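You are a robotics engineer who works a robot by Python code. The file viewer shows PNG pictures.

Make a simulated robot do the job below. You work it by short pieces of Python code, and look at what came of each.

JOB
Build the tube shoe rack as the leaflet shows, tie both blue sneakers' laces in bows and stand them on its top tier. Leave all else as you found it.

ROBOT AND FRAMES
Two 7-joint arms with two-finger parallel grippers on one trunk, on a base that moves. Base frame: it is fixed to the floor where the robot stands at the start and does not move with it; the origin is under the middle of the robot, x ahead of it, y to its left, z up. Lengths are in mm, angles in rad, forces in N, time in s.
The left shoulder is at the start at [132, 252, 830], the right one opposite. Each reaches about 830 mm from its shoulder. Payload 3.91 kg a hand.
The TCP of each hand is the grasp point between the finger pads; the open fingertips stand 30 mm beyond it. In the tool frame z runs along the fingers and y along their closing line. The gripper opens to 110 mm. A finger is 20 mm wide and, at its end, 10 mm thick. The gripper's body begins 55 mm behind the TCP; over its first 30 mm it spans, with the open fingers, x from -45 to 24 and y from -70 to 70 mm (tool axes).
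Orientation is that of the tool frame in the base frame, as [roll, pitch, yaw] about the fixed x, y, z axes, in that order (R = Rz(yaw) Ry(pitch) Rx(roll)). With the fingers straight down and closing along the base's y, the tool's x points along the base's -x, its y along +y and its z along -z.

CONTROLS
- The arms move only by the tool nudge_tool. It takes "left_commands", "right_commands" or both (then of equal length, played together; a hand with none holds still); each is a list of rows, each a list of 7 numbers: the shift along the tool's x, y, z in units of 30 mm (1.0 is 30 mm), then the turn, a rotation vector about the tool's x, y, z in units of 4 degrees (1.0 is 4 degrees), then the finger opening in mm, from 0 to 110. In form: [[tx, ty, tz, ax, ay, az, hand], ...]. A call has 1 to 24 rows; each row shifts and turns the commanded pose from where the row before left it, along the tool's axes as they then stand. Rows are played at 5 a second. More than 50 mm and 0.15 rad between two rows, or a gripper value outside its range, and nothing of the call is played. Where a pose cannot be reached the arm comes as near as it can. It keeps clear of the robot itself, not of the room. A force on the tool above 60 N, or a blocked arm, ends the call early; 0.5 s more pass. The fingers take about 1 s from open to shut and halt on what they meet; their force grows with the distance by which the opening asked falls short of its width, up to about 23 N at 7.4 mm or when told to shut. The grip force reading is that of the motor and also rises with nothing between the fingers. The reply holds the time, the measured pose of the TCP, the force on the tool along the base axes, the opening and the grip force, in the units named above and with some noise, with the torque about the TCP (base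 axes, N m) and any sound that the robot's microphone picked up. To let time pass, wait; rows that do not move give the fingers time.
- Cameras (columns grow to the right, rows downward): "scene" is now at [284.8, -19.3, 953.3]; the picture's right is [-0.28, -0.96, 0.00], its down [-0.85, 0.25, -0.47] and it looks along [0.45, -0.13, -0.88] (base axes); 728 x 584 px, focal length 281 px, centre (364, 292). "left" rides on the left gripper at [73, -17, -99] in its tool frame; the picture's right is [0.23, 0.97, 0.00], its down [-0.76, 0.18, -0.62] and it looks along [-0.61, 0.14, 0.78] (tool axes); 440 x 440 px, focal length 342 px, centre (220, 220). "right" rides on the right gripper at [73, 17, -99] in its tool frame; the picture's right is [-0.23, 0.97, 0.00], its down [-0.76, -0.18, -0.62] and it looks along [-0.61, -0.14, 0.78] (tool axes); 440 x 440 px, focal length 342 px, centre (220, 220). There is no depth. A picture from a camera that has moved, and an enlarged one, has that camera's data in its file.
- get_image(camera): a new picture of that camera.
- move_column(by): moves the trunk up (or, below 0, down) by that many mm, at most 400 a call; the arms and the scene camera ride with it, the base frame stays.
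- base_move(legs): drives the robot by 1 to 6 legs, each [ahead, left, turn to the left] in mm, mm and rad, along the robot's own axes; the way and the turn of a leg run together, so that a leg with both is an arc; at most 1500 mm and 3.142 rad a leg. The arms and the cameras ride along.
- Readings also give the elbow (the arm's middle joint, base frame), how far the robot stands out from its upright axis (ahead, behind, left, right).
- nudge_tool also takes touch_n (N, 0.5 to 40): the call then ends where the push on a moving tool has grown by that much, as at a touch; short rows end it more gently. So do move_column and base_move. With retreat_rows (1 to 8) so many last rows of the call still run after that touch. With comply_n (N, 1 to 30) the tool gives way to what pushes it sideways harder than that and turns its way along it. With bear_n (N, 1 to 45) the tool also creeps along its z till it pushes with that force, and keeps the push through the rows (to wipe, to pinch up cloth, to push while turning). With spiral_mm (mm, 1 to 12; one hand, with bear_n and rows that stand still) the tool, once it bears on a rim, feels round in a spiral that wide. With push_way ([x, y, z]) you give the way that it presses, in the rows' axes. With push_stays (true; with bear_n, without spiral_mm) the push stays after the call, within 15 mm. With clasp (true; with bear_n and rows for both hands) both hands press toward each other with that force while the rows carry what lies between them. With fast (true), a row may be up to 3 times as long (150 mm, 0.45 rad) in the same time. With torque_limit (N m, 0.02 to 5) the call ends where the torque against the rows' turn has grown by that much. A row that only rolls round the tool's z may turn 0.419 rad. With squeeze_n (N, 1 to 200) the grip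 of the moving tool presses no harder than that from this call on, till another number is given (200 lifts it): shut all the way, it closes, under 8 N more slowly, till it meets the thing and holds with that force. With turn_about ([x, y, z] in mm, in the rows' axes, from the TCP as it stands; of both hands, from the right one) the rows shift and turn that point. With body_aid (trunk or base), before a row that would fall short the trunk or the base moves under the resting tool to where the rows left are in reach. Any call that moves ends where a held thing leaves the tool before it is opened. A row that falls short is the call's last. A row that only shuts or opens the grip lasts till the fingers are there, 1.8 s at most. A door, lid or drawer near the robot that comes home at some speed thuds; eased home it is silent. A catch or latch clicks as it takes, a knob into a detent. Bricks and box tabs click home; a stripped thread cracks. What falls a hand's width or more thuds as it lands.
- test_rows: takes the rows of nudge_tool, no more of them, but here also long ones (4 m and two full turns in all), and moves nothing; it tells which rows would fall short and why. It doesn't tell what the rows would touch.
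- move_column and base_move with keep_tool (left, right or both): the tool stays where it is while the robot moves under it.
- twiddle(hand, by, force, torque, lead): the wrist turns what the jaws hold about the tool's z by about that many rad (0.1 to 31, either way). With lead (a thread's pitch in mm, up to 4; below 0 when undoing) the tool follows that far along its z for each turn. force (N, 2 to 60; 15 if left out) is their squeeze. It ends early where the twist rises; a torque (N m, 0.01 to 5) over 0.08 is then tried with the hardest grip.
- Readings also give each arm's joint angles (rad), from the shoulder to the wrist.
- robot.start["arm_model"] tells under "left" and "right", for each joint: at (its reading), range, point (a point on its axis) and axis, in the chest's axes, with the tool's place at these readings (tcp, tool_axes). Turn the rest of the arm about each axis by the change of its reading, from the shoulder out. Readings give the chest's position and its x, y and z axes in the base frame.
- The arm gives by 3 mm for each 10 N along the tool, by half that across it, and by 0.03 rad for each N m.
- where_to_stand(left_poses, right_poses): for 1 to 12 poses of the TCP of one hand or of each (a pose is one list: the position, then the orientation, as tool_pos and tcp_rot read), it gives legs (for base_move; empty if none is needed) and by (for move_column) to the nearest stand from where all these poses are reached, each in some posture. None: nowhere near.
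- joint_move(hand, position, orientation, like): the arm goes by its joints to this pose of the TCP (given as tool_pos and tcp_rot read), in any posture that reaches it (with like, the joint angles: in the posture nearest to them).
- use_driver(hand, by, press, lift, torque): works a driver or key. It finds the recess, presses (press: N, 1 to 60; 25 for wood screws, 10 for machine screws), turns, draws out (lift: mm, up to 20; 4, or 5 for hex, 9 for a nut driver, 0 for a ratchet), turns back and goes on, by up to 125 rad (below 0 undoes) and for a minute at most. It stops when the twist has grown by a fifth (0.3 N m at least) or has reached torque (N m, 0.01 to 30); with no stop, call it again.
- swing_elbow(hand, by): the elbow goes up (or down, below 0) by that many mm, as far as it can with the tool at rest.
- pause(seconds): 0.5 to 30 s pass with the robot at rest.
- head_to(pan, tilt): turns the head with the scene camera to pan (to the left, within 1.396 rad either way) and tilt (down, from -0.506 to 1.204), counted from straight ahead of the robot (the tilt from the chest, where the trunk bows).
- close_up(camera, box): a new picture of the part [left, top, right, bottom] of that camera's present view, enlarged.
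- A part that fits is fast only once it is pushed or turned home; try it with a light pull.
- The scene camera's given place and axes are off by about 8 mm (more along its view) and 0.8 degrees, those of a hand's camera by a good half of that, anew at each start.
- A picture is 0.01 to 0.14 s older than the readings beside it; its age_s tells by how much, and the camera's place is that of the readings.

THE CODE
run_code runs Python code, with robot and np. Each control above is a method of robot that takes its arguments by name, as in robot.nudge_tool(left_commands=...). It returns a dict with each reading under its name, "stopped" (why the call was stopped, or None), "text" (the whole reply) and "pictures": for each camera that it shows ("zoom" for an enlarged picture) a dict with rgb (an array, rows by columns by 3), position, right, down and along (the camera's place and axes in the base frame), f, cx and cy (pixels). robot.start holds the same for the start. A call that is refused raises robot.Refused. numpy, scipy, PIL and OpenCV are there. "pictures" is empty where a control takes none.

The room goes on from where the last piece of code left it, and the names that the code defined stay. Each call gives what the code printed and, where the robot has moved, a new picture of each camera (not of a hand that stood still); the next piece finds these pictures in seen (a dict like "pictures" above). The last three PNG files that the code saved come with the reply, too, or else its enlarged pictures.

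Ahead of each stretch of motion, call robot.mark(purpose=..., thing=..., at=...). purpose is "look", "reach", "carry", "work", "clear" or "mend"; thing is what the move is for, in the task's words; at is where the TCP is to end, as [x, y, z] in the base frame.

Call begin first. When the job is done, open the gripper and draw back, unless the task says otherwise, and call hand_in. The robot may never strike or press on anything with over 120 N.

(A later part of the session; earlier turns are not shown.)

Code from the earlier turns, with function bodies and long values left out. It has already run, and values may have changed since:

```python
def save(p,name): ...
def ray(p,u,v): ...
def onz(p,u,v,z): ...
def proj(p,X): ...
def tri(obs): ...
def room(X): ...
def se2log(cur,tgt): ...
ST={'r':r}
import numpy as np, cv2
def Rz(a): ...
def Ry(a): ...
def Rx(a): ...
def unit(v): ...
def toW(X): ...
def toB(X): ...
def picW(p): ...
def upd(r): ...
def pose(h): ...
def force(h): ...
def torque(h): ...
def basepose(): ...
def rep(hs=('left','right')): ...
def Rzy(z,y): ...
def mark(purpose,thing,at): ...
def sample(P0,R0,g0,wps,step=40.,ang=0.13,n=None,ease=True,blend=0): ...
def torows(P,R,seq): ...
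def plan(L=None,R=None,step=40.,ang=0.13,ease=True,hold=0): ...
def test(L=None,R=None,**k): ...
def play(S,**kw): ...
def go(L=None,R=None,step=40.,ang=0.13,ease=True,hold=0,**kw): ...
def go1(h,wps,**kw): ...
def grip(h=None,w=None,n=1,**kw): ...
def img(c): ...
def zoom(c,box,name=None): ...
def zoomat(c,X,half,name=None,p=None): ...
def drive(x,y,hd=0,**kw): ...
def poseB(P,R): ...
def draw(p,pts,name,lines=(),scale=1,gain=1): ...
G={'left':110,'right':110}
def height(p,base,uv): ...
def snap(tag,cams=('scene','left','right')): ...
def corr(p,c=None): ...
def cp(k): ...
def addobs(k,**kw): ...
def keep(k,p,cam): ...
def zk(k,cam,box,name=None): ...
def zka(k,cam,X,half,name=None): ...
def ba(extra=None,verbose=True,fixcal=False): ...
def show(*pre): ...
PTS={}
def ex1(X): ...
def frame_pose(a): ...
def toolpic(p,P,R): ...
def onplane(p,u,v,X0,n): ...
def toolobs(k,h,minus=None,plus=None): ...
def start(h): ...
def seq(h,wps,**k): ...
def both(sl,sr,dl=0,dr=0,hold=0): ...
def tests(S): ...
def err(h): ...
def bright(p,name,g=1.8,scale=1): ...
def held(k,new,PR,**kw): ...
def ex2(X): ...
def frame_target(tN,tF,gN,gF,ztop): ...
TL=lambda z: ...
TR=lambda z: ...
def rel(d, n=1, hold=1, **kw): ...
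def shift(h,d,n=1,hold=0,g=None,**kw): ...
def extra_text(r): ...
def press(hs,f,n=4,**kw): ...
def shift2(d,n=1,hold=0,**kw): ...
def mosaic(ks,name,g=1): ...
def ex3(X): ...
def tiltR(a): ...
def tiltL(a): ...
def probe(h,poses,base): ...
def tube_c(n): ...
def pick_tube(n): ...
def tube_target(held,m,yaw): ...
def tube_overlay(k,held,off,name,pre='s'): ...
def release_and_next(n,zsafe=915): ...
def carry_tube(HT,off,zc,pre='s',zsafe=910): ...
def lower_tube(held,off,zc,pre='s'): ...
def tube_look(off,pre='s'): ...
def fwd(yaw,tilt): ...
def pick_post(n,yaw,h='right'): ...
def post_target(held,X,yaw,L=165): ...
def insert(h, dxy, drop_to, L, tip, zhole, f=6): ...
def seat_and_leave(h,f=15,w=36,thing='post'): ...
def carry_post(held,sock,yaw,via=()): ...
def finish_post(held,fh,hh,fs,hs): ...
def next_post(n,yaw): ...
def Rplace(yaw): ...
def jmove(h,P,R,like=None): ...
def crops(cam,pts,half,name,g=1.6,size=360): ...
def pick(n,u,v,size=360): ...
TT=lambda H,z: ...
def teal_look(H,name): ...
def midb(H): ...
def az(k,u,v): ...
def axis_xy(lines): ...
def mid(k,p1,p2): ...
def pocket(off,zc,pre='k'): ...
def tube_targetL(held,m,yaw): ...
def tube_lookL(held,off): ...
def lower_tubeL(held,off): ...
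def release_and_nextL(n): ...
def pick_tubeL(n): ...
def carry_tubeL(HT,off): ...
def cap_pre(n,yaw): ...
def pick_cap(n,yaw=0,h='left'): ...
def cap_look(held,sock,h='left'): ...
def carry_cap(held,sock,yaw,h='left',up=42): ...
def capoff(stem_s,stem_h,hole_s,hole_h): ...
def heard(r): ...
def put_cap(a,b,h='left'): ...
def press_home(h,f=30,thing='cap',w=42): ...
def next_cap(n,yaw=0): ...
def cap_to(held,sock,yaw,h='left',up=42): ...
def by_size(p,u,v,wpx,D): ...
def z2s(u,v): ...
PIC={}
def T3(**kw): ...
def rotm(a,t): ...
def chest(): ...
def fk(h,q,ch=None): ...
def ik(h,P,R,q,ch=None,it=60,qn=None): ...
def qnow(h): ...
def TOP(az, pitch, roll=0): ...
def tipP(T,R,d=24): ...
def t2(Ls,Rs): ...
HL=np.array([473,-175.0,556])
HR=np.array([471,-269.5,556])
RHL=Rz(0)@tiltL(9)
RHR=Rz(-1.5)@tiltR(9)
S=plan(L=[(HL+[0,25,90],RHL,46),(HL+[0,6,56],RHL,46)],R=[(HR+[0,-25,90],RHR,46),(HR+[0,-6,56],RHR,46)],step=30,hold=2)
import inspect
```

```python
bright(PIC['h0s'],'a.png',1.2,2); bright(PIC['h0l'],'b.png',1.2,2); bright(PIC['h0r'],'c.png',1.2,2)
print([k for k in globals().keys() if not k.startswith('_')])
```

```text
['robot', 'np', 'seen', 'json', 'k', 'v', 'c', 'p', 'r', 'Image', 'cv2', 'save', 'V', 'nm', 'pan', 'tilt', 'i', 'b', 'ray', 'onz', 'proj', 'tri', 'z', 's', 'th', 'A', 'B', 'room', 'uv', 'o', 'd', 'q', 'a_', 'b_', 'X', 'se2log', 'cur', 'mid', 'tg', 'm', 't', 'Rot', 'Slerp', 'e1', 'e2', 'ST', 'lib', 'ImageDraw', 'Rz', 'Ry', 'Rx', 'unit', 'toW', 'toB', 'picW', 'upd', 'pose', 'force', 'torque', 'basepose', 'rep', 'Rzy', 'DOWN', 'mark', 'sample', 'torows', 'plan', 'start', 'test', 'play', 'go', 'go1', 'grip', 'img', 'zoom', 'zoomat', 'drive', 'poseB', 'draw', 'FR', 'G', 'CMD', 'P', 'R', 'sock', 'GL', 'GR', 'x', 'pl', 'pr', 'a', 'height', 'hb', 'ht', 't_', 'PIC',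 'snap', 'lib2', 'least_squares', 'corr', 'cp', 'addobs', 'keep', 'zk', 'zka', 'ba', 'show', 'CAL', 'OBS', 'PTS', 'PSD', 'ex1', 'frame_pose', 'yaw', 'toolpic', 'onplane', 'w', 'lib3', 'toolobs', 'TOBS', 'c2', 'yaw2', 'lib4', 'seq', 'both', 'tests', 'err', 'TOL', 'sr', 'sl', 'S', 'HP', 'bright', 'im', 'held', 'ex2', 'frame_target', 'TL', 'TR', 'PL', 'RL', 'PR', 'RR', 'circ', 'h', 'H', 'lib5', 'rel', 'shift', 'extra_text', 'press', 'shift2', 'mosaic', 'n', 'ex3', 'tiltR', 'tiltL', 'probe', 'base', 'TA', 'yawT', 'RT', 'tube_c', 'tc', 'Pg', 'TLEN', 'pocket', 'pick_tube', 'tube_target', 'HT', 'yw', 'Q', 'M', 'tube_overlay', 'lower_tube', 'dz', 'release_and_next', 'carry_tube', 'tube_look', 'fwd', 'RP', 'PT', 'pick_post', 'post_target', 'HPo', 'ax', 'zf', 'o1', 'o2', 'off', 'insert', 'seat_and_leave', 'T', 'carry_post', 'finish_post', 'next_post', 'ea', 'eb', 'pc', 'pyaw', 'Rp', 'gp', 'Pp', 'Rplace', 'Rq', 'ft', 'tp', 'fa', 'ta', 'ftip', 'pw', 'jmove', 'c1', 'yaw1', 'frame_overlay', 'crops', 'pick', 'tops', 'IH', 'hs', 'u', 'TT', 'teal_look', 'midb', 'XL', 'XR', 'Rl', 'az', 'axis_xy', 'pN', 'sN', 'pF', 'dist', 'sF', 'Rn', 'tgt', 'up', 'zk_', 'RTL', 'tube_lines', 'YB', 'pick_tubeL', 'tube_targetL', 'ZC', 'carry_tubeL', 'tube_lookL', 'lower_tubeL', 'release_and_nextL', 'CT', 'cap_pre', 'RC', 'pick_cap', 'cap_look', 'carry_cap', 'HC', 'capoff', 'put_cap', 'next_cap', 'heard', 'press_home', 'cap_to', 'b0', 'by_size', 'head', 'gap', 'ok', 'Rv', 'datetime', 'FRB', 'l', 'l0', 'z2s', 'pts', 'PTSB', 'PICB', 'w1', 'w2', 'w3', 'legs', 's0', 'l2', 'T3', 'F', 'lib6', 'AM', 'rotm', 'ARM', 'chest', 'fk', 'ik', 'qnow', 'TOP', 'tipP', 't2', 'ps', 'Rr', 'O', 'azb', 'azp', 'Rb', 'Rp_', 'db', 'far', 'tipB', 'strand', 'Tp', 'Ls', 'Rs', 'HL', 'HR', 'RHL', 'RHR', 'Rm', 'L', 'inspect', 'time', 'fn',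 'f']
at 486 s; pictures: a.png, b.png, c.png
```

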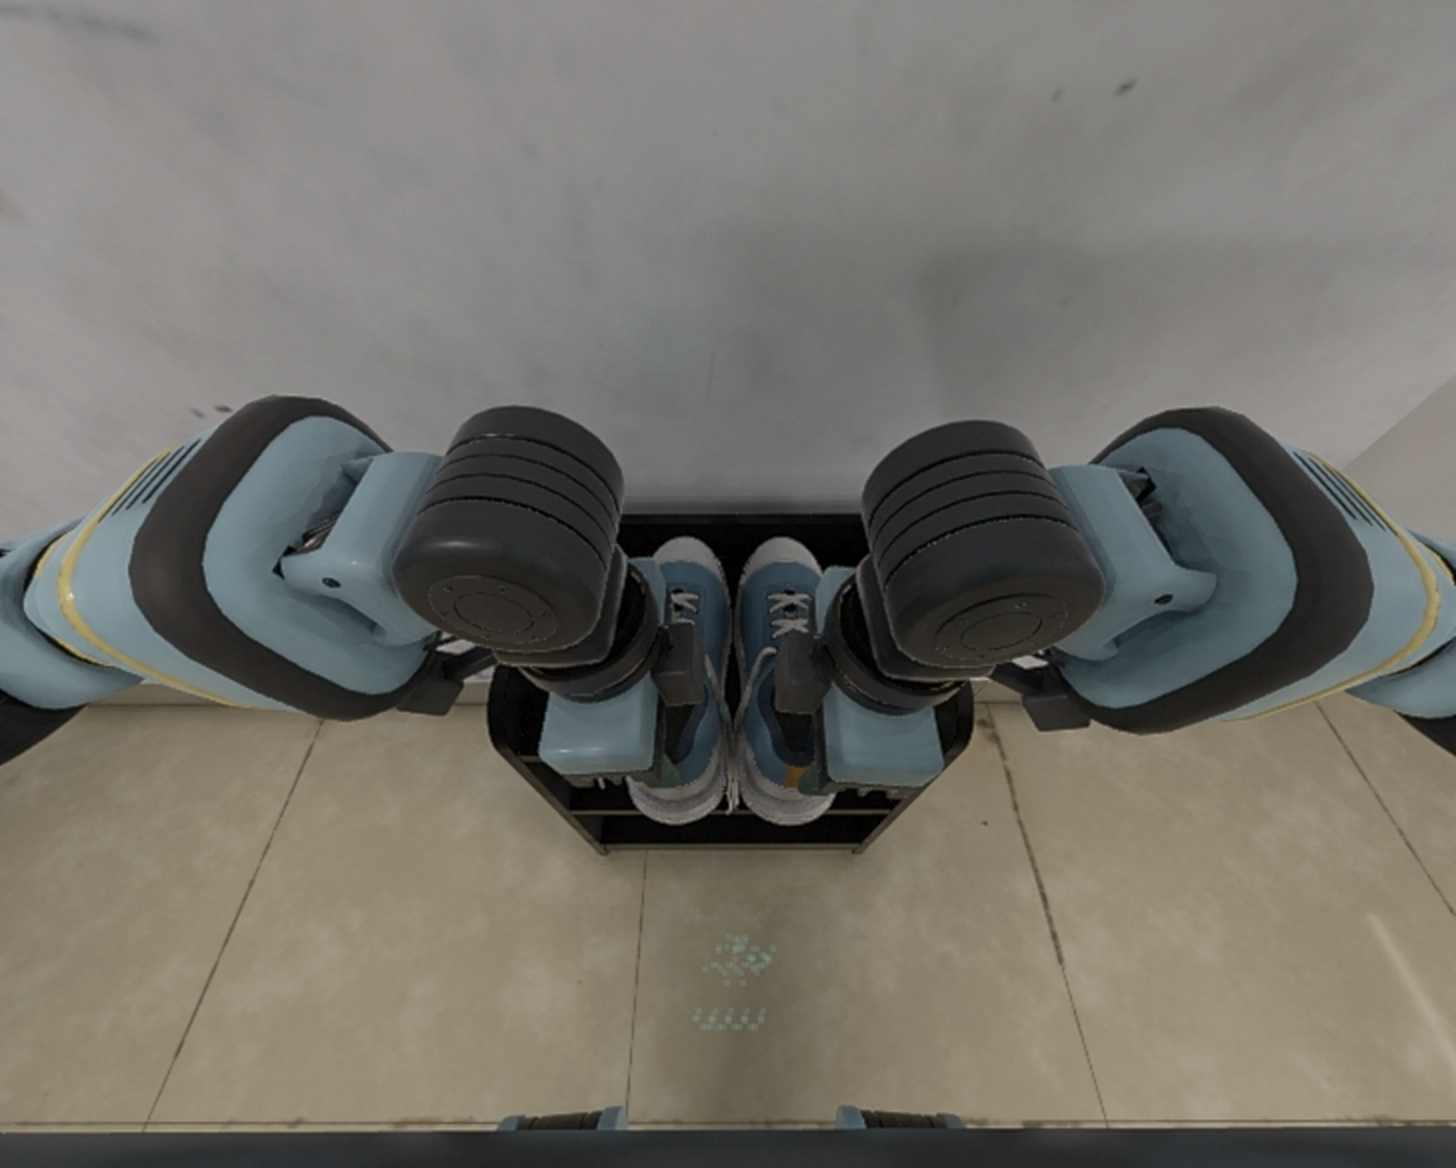

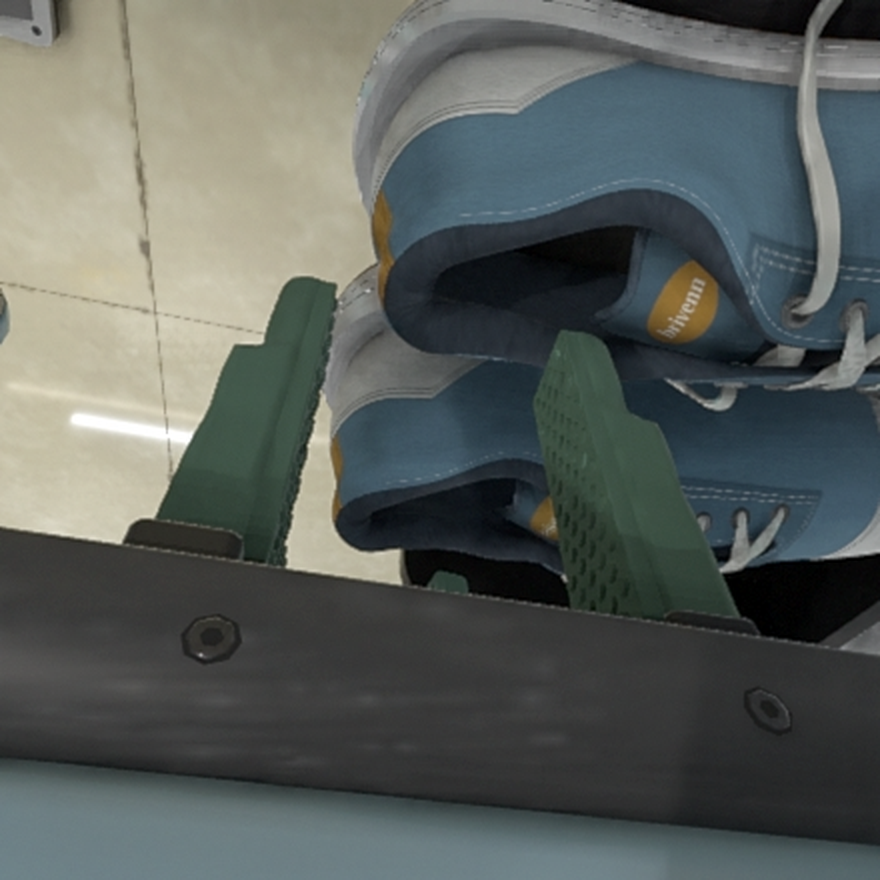

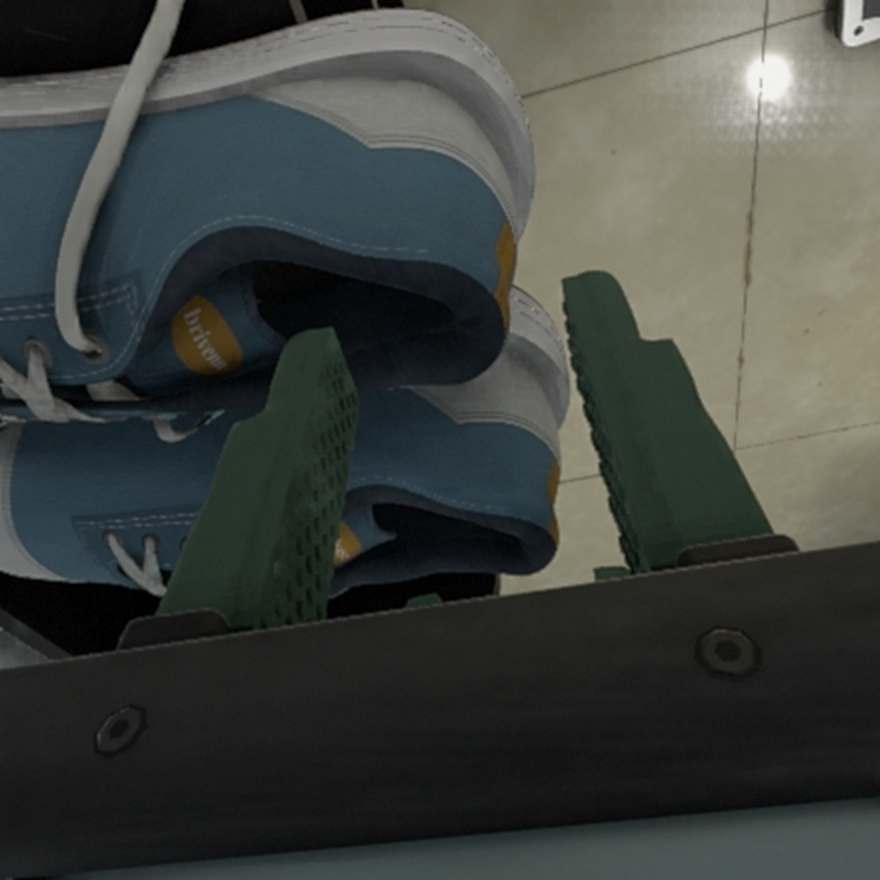

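```python
mark('reach','both blue sneakers (heels)',HL)
r=go(L=[(HL,RHL,46)],R=[(HR,RHR,46)],step=15,touch_n=6)
rep('left');rep('right')
```

```text
STOPPED: stopped in row 4 (left hand): the force on the tool changed by as much as was asked; the commanded pose now lies on the row's line, as far along as the tool got
left P [ 472.1 -170.7  581.8] z [-0.001, -0.159, -0.987] y [1.0, 0.003, -0.002] F [-1.  -0.2  1. ] T [-0.01, 0.01, 0.01] w 45.6 gf 0.1 q [1.93, 0.48, -1.36, 2.17, 1.26, -1.62, 0.04]
t 487.7 stopped stopped in row 4 (left hand): the force on the tool changed by as much as was asked; the commanded pose now lies on the row's line, as far along as the tool got []
right P [ 469.2 -270.1  581.2] z [0.005, 0.154, -0.988] y [-1.0, 0.028, -0.001] F [-0.4 -0.   0.1] T [-0.01, 0.03, 0.02] w 45.5 gf 0.2 q [1.9, 0.5, -1.33, 2.19, 1.25, -1.65, 0.07]
t 487.7 stopped stopped in row 4 (left hand): the force on the tool changed by as much as was asked; the commanded pose now lies on the row's line, as far along as the tool got []
at 488 s; pictures: scene, right, left
```

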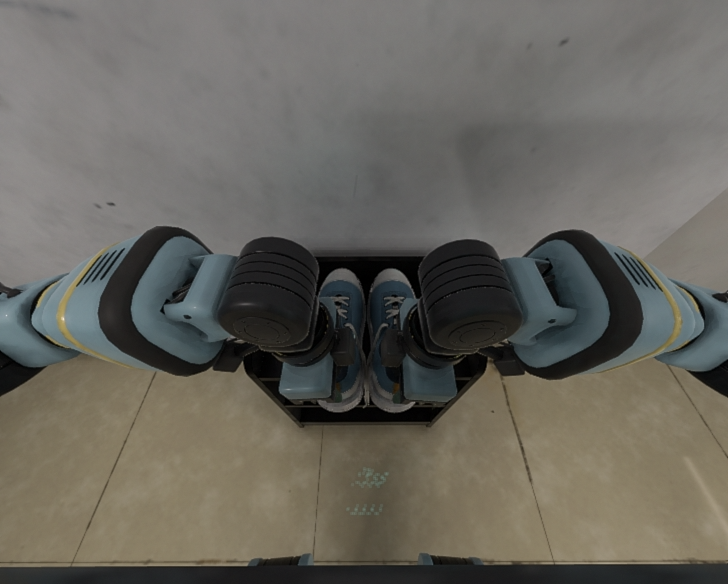

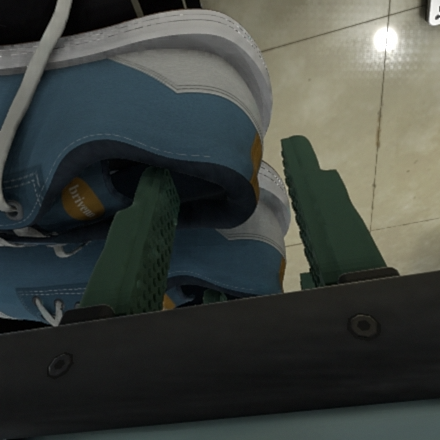

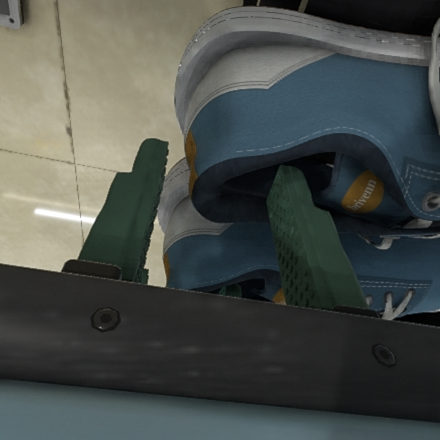

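```python
snap('h1')
zk('h1lz','left',[150,60,400,310],'a.png'); zk('h1rz','right',[50,60,300,310],'b.png'); zk('h1sz','scene',[300,300,440,440],'c.png')
```

```text
at 488 s; pictures: a.png, b.png, c.png
```

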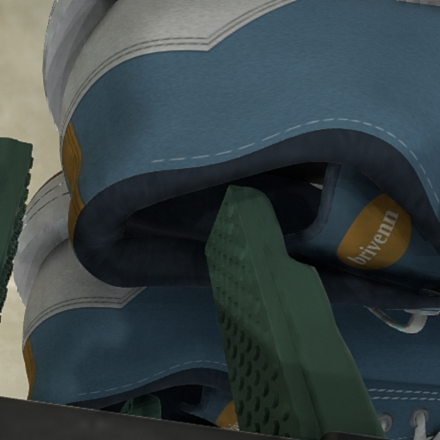

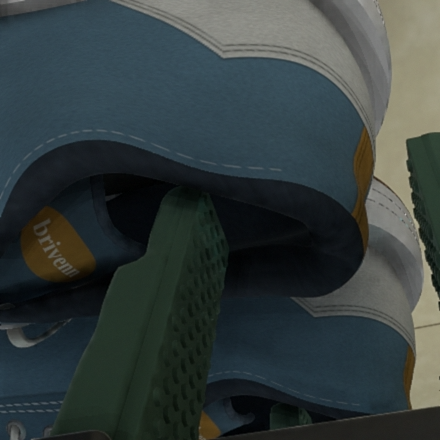

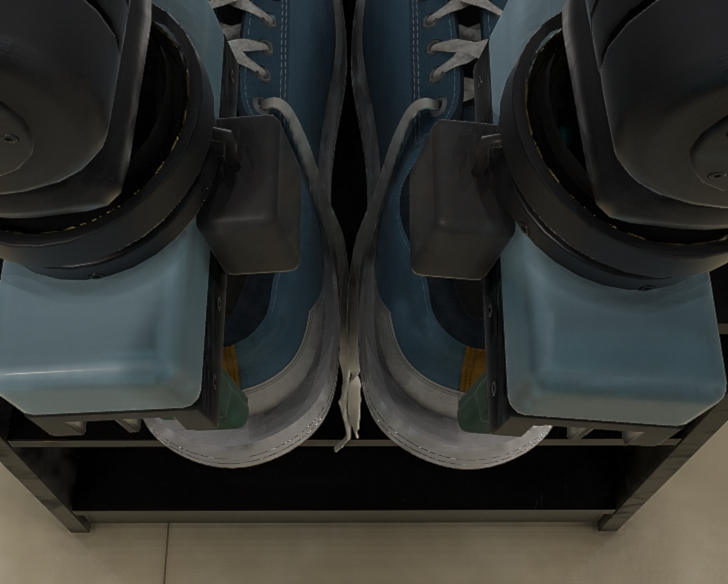

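```python
print([(k,PIC[k]['rgb'].shape,round(float(PIC[k]['f']))) for k in PIC])
def fingerbox(P,R,w,zt=30,zb=0):
    L=[]
    for s in (1,-1):
        c=[P+R@np.array([x,s*(w/2+t),zt]) for x,t in ((-10,0),(10,0),(10,10),(-10,10))]
        L+= [(c[i],c[(i+1)%4]) for i in range(4)]
    return L
for h in ('left','right'):
    P,R=pose(h); print(h,[np.round(a,1) for a,b in fingerbox(P,R,45.6)])
```

```text
[('as', (584, 728, 3), 281), ('al', (440, 440, 3), 342), ('ar', (440, 440, 3), 342), ('as1', (584, 728, 3), 782), ('as2', (584, 728, 3), 1368), ('as3', (584, 728, 3), 1428), ('s0', (584, 728, 3), 281), ('l2', (440, 440, 3), 717), ('bs', (584, 728, 3), 281), ('bl', (440, 440, 3), 342), ('br', (440, 440, 3), 342), ('bl1', (440, 440, 3), 603), ('bs1', (584, 728, 3), 995), ('br1', (440, 440, 3), 579), ('cs', (584, 728, 3), 281), ('cl', (440, 440, 3), 342), ('cr', (440, 440, 3), 342), ('h0s', (584, 728, 3), 281), ('h0l', (440, 440, 3), 342), ('h0r', (440, 440, 3), 342), ('h1s', (584, 728, 3), 281), ('h1l', (440, 440, 3), 342), ('h1r', (440, 440, 3), 342), ('h1lz', (440, 440, 3), 603), ('h1rz', (440, 440, 3), 603), ('h1sz', (584, 728, 3), 1173)]
left [array([ 494.9, -185.3,  553.7]), array([ 494.8, -165.5,  550.6]), array([ 504.8, -165.5,  550.5]), array([ 504.9, -185.2,  553.7]), array([ 449.3, -185.4,  553.8]), array([ 449.2, -165.7,  550.6]), array([ 439.2, -165.7,  550.6]), array([ 439.3, -185.4,  553.8])]
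right [array([ 446.8, -254.9,  553.1]), array([ 446.3, -274.7,  550. ]), array([ 436.3, -274.4,  550. ]), array([ 436.8, -254.7,  553.1]), array([ 492.4, -256.2,  553.1]), array([ 491.9, -276. ,  550. ]), array([ 501.9, -276.3,  550. ]), array([ 502.4, -256.5,  553.1])]
at 488 s; pictures: none, as the robot has not moved
```

```python
LN=[]
for h in ('left','right'):
    P,R=pose(h); LN+=fingerbox(P,R,45.6)
draw(cp('bs1'),[],'a.png',lines=LN,scale=2,gain=1.6)
draw(cp('h1lz'),[],'b.png',lines=LN,scale=2,gain=2)
draw(cp('h1rz'),[],'c.png',lines=LN,scale=2,gain=2)
```

```text
at 488 s; pictures: a.png, b.png, c.png
```

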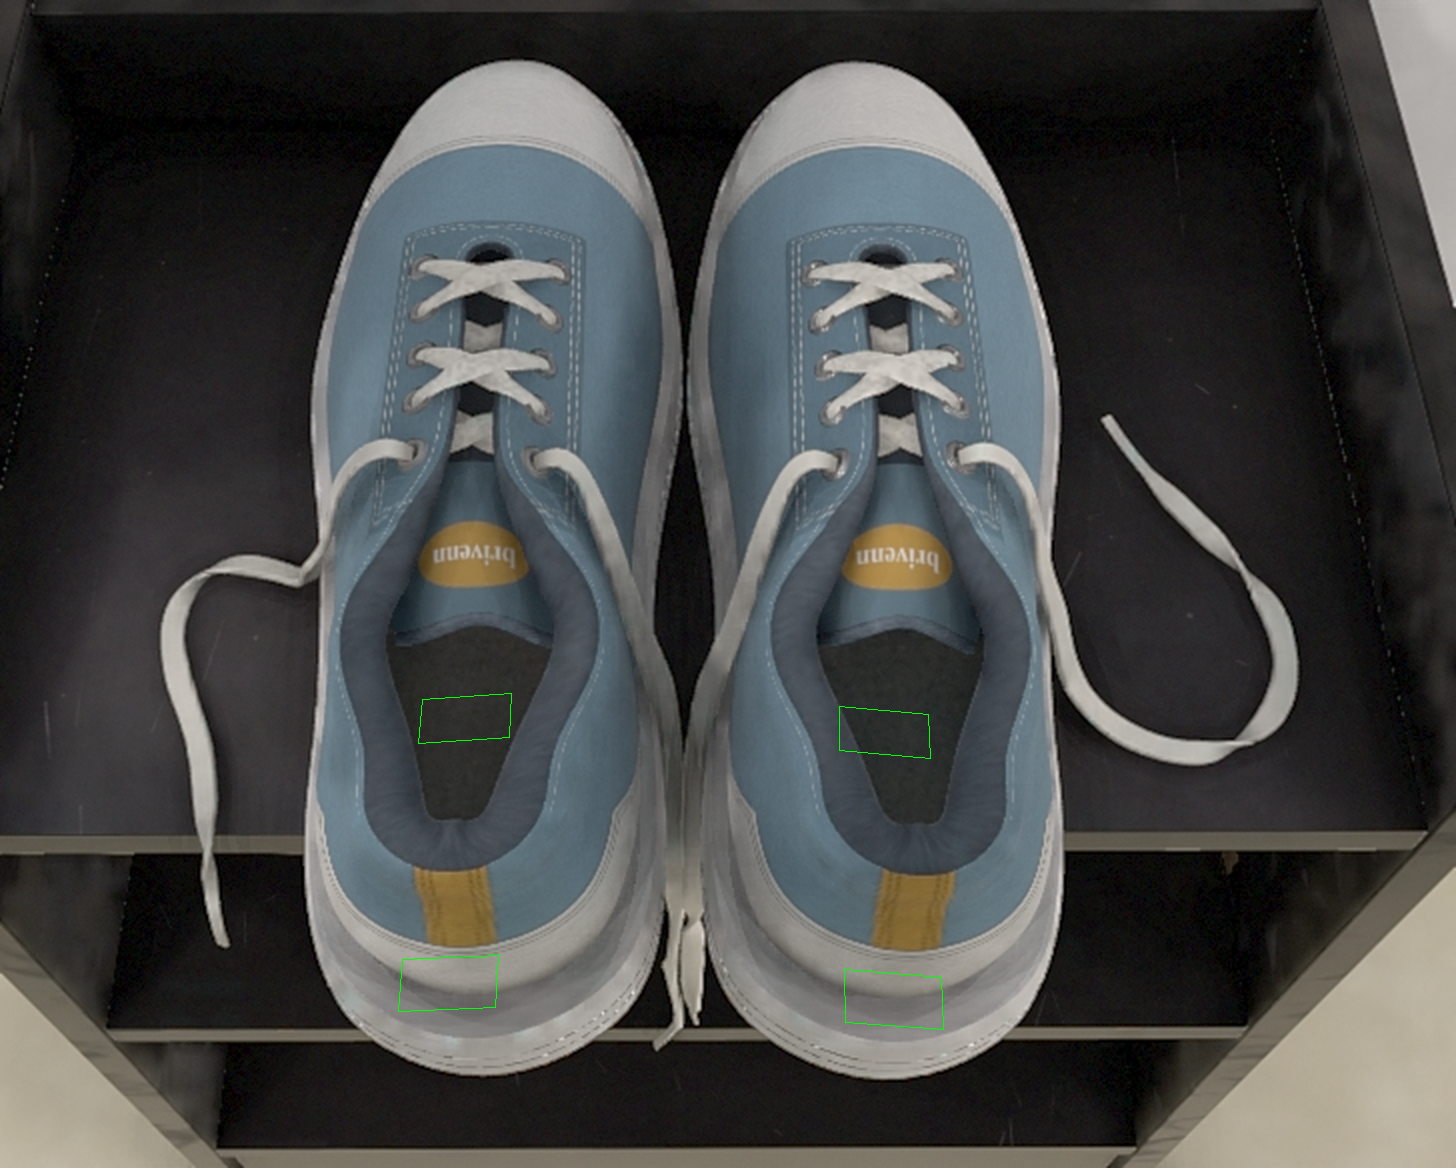

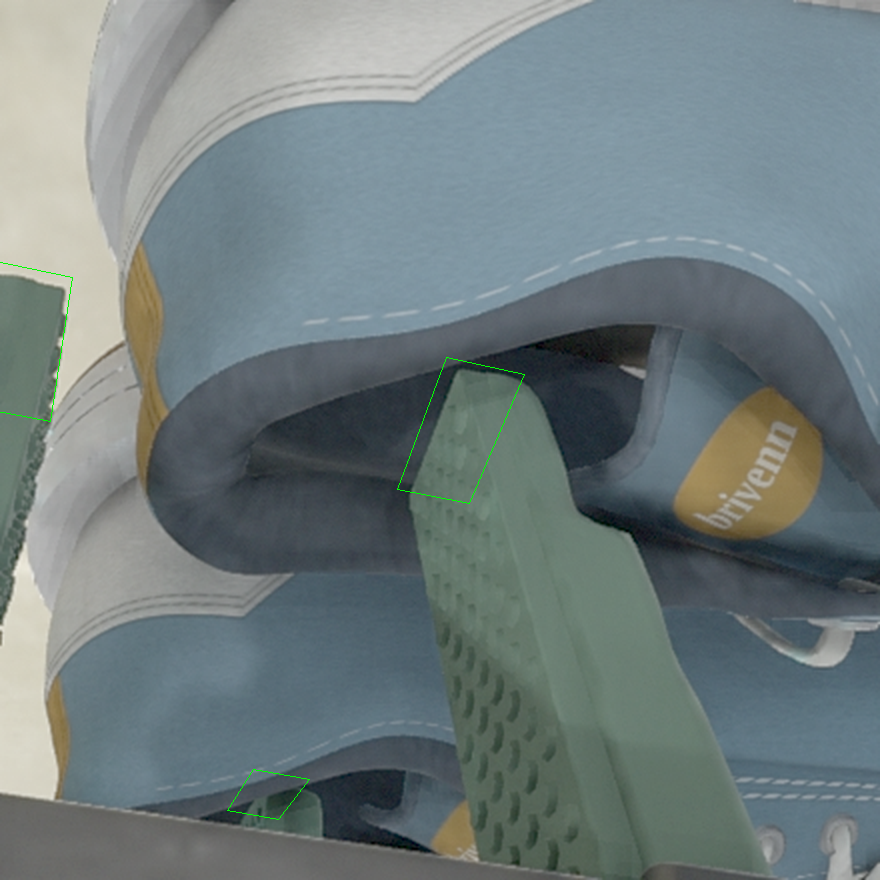

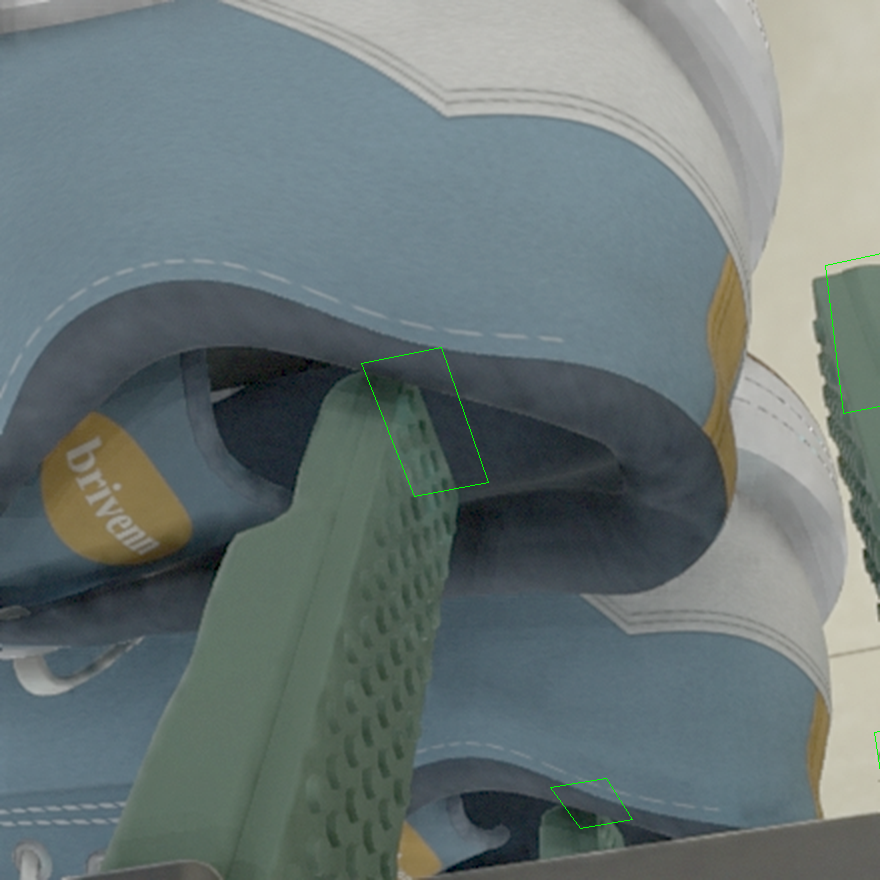

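```python
PL,RL=pose('left');PR,RR=pose('right')
L1=np.array([476.5,-169.5,584]);R1=np.array([474.5,-271.0,583.5])
L2=L1+RHL[:,2]*32;R2=R1+RHR[:,2]*32
mark('reach','both blue sneakers (heels)',L2)
r=go(L=[(L1,RHL,58)],R=[(R1,RHR,58)],step=15,hold=1)
r=go(L=[(L2,RHL,58)],R=[(R2,RHR,58)],step=10,touch_n=5)
rep('left');rep('right')
```

```text
left P [ 476.1 -174.9  553.8] z [0.006, -0.15, -0.989] y [1.0, -0.007, 0.008] F [-0.   0.2 -0.4] T [-0.01, 0.01, -0.01] w 57.8 gf 0.1 q [1.89, 0.47, -1.4, 2.12, 1.19, -1.59, 0.0]
t 490.1 stopped None []
right P [ 476.4 -267.7  552.7] z [0.005, 0.154, -0.988] y [-1.0, 0.026, -0.001] F [ 0.2 -1.   0.3] T [0.01, -0.01, -0.03] w 58.7 gf 0.1 q [1.86, 0.5, -1.36, 2.14, 1.18, -1.61, 0.02]
t 490.1 stopped None []
at 490 s; pictures: scene, right, left
```

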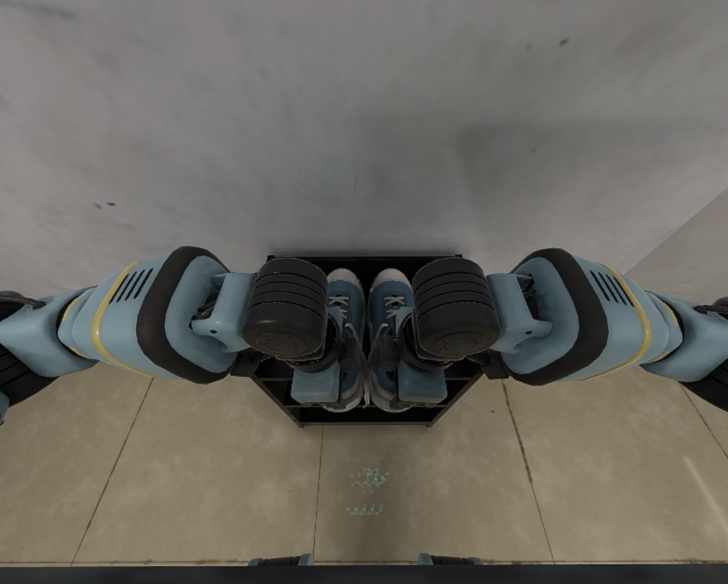

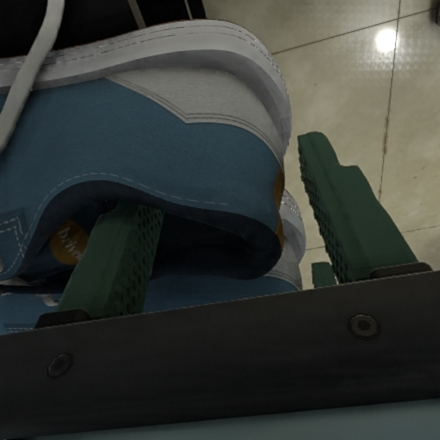

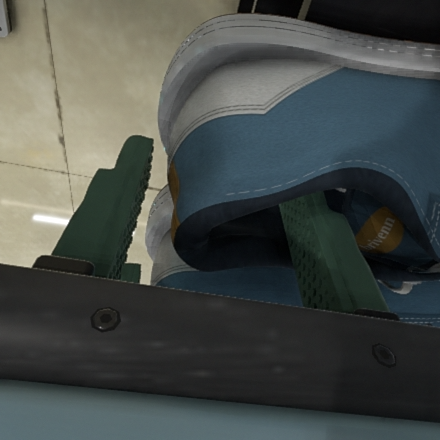

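```python
L3=L2+RHL[:,2]*6;R3=R2+RHR[:,2]*6
mark('reach','both blue sneakers (heels)',L3)
r=go(L=[(L3,RHL,58)],R=[(R3,RHR,58)],step=10,touch_n=5)
r=robot.nudge_tool(left_commands=[[0,0,0,0,0,0,0]],right_commands=[[0,0,0,0,0,0,0]],squeeze_n=200);upd(r);G['left']=0;G['right']=0
print(r['text'][:1500])
rep('left');rep('right')
```

```text
clock: 495.9
left_tool_pos: [502.7, 30.8, 548.3]
left_tcp_rot: [-3.113, 0.152, 1.987]
left_force: [-8.9, -0.8, 2.2]
left_mean force: [-8.77, -1.04, 1.88]
left_torque: [-0.38, 0.79, 0.09]
left_grip_width: 33.8
left_gripper_force: 23.2
left_joint angles: [1.88, 0.464, -1.401, 2.105, 1.208, -1.585, -0.005]
left_elbow: [346.0, 325.1, 699.0]
right_tool_pos: [538.9, -51.4, 547.3]
right_tcp_rot: [3.106, 0.151, -1.169]
right_force: [-8.1, -2.8, 1.6]
right_mean force: [-7.63, -1.77, 2.15]
right_torque: [-0.5, 0.71, 0.23]
right_grip_width: 32.8
right_gripper_force: 22.8
right_joint angles: [1.85, 0.487, -1.368, 2.121, 1.203, -1.604, 0.005]
right_elbow: [651.1, -365.3, 691.7]
left joints allow a turn about the tool's z of: [3.142, -3.142]
right joints allow a turn about the tool's z of: [3.142, -3.142]
trunk travel left (down, up): [-103.0, 412.0]
robot x, y, heading: [127.5, -184.4, 0.417]
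stands out: [499.0, 321.0, 438.0, 447.0]
chest position: [231.9, -136.4, 846.8]
chest axes: [[0.6478, 0.2925, -0.7034], [-0.4117, 0.9113, -0.0003], [0.641, 0.2898, 0.7108]]
head pan, tilt: [-0.002, 0.948]
stops so far: 1
left P [ 471.8 -176.3  548.3] z [-0.029, -0.151, -0.988] y [1.0, -0.007, -0.028] F [-8.5  2.9  2.2] T [-0.03, 0.88, 0.09] w 33.8 gf 23.2 q [1.88, 0.46, -1.4, 2.1, 1.21, -1.58, -0.0]
t 495.9 stopped None []
right P [ 471.4 -266.1  547.3] z [-0.033, 0.151, -0.988] y [-0.999, 0.012, 0.035] F [-8.5  0.7  1.6] T [-0.17, 0.85, 0.23] w 32.8 gf 22.8 q [1.85, 0.49, -1.37, 2.12, 1.2, -1.6, 0.0]
t 495.9 stopped None []
at 496 s; pictures: scene, right, left
```

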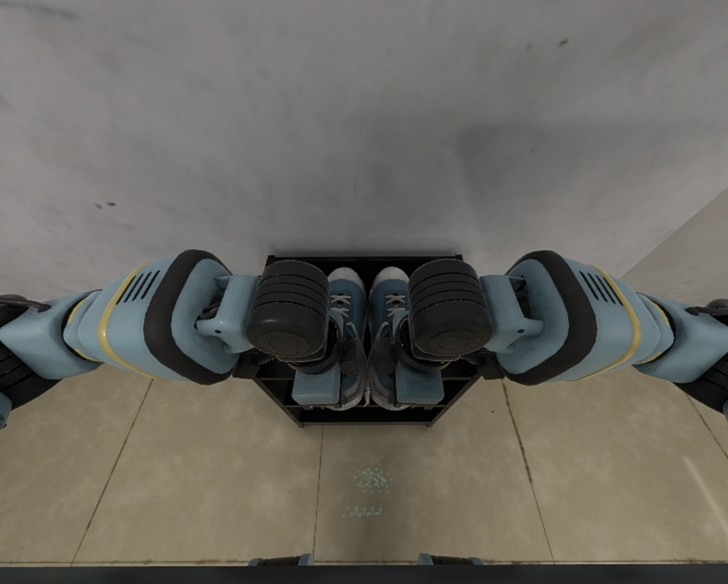

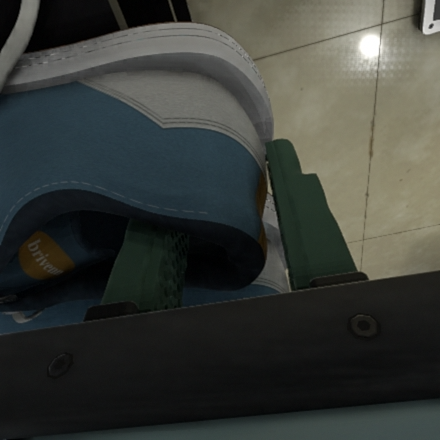

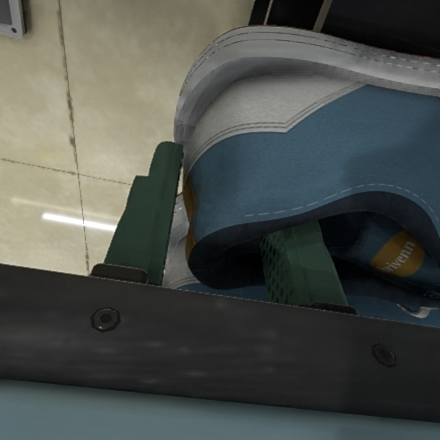

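```python
mark('carry','both blue sneakers',[455,-170,585])
r=go(L=[(L3+[-8,0,6],RHL,0),(L3+[-18,5,35],RHL,0)],R=[(R3+[-8,0,6],RHR,0),(R3+[-18,-5,35],RHR,0)],step=10,hold=3)
rep('left');rep('right')
```

```text
left P [ 461.3 -170.7  578.1] z [0.02, -0.154, -0.988] y [1.0, -0.001, 0.02] F [-0.9  0.1 -3.3] T [-0.0, 0.42, -0.01] w 30.6 gf 23.0 q [1.92, 0.48, -1.36, 2.21, 1.22, -1.64, 0.07]
t 498.6 stopped None []
right P [ 462.5 -271.2  578.4] z [0.027, 0.166, -0.986] y [-0.999, 0.037, -0.021] F [ 0.3  0.3 -3.7] T [0.05, 0.41, 0.01] w 30.7 gf 23.2 q [1.88, 0.5, -1.33, 2.24, 1.2, -1.66, 0.1]
t 498.6 stopped None []
at 499 s; pictures: scene, right, left
```

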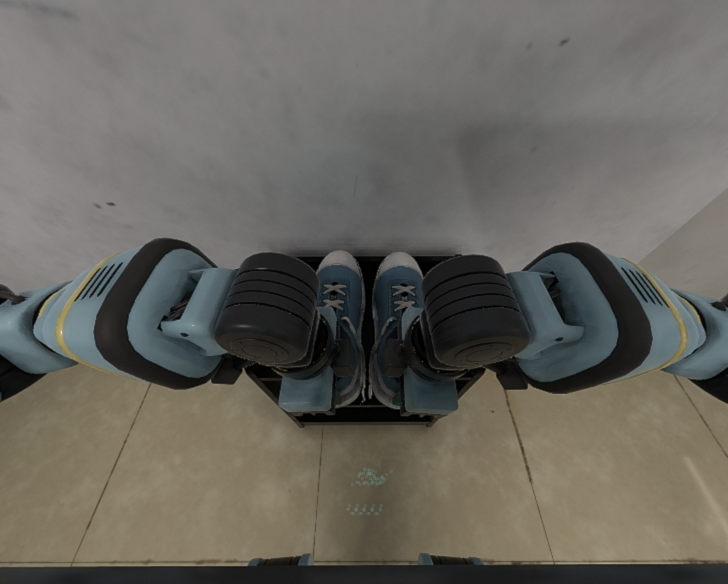

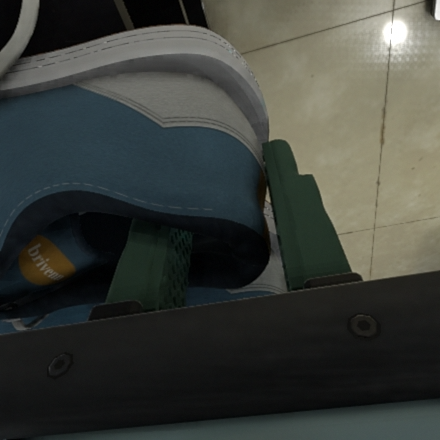

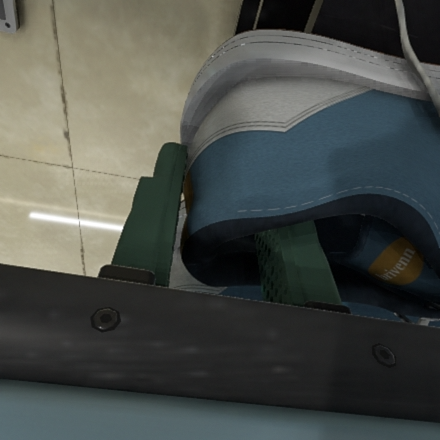

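```python
mark('carry','both blue sneakers',[450,-140,1020])
r=go(L=[(L3+[-26,35,85],RHL,0)],R=[(R3+[-26,-35,85],RHR,0)],step=20)
rep('left');rep('right')
r=upd(robot.move_column(by=400)); CMD={}
print(r['stopped']); rep('left');rep('right'); print(ST['all']['trunk travel left (down, up)'] if 'trunk travel left (down, up)' in ST['all'] else list(ST['all'].keys()))
```

```text
left P [ 451.5 -140.5  631. ] z [-0.001, -0.156, -0.988] y [1.0, 0.002, -0.002] F [ 0.3  0.2 -3.1] T [0.03, 0.43, 0.01] w 30.5 gf 23.3 q [1.99, 0.56, -1.26, 2.31, 1.4, -1.7, 0.1]
t 501.1 stopped None []
right P [ 445.7 -299.9  632.6] z [0.005, 0.154, -0.988] y [-1.0, 0.031, -0.001] F [ 0.5 -0.3 -4.6] T [0.0, 0.4, -0.01] w 30.6 gf 23.3 q [1.95, 0.56, -1.22, 2.34, 1.39, -1.74, 0.14]
t 501.1 stopped None []
None
left P [ 452.1 -138.9 1031.4] z [-0.005, -0.162, -0.987] y [1.0, 0.007, -0.007] F [ 0.4 -0.2 -3.4] T [-0.03, 0.38, 0.0] w 30.4 gf 22.8 q [1.39, 0.5, -1.23, 1.89, 1.37, -1.66, -0.26]
t 506.9 stopped None []
right P [ 446.9 -299.5 1031.7] z [0.002, 0.156, -0.988] y [-1.0, 0.028, 0.003] F [ 0.9  0.  -3.2] T [0.04, 0.36, 0.02] w 30.5 gf 23.3 q [1.37, 0.52, -1.22, 1.92, 1.35, -1.67, -0.22]
t 506.9 stopped None []
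[-503.0, 12.0]
at 507 s; pictures: scene, right, left
```

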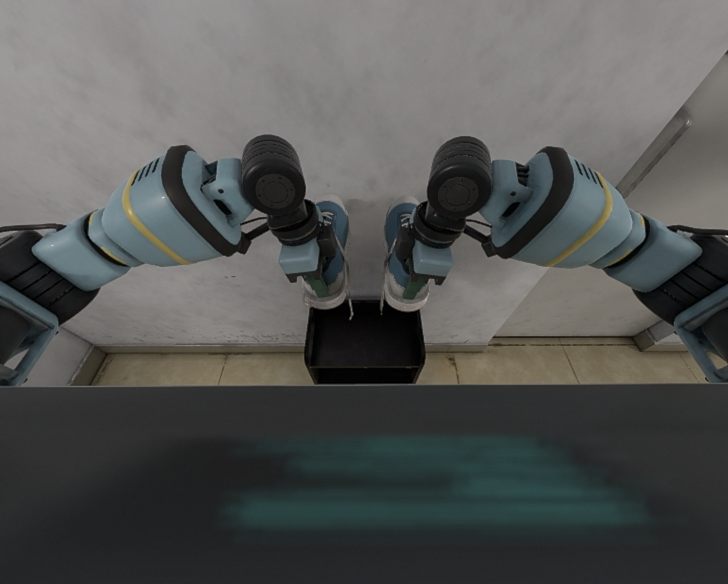

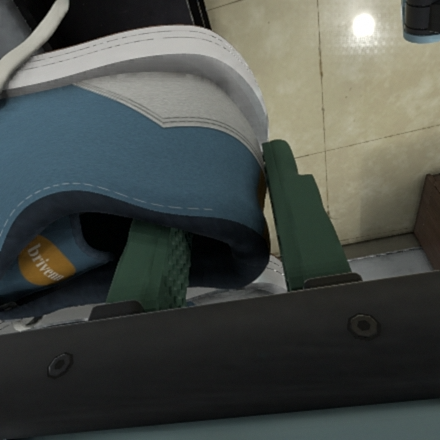

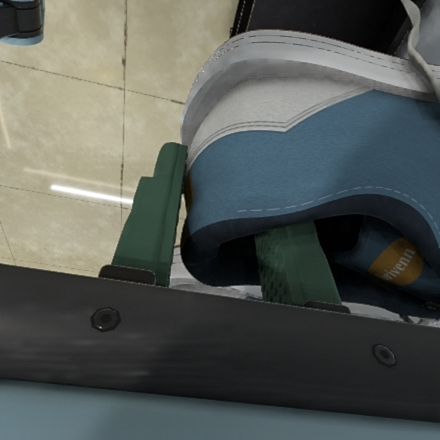

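```python
snap('w0')
zk('w0sz','scene',[270,180,460,340],'a.png')
bright(PIC['w0l'],'b.png',1.3,2)
print(basepose()); print(chest())
```

```text
[  41.5 -220.3   -0. ]
(array([  34.6, -219.3, 1253.1]), array([[ 1. , -0. ,  0.2],
       [ 0. ,  1. ,  0. ],
       [-0.2,  0. ,  1. ]]))
at 511 s; pictures: a.png, b.png
```

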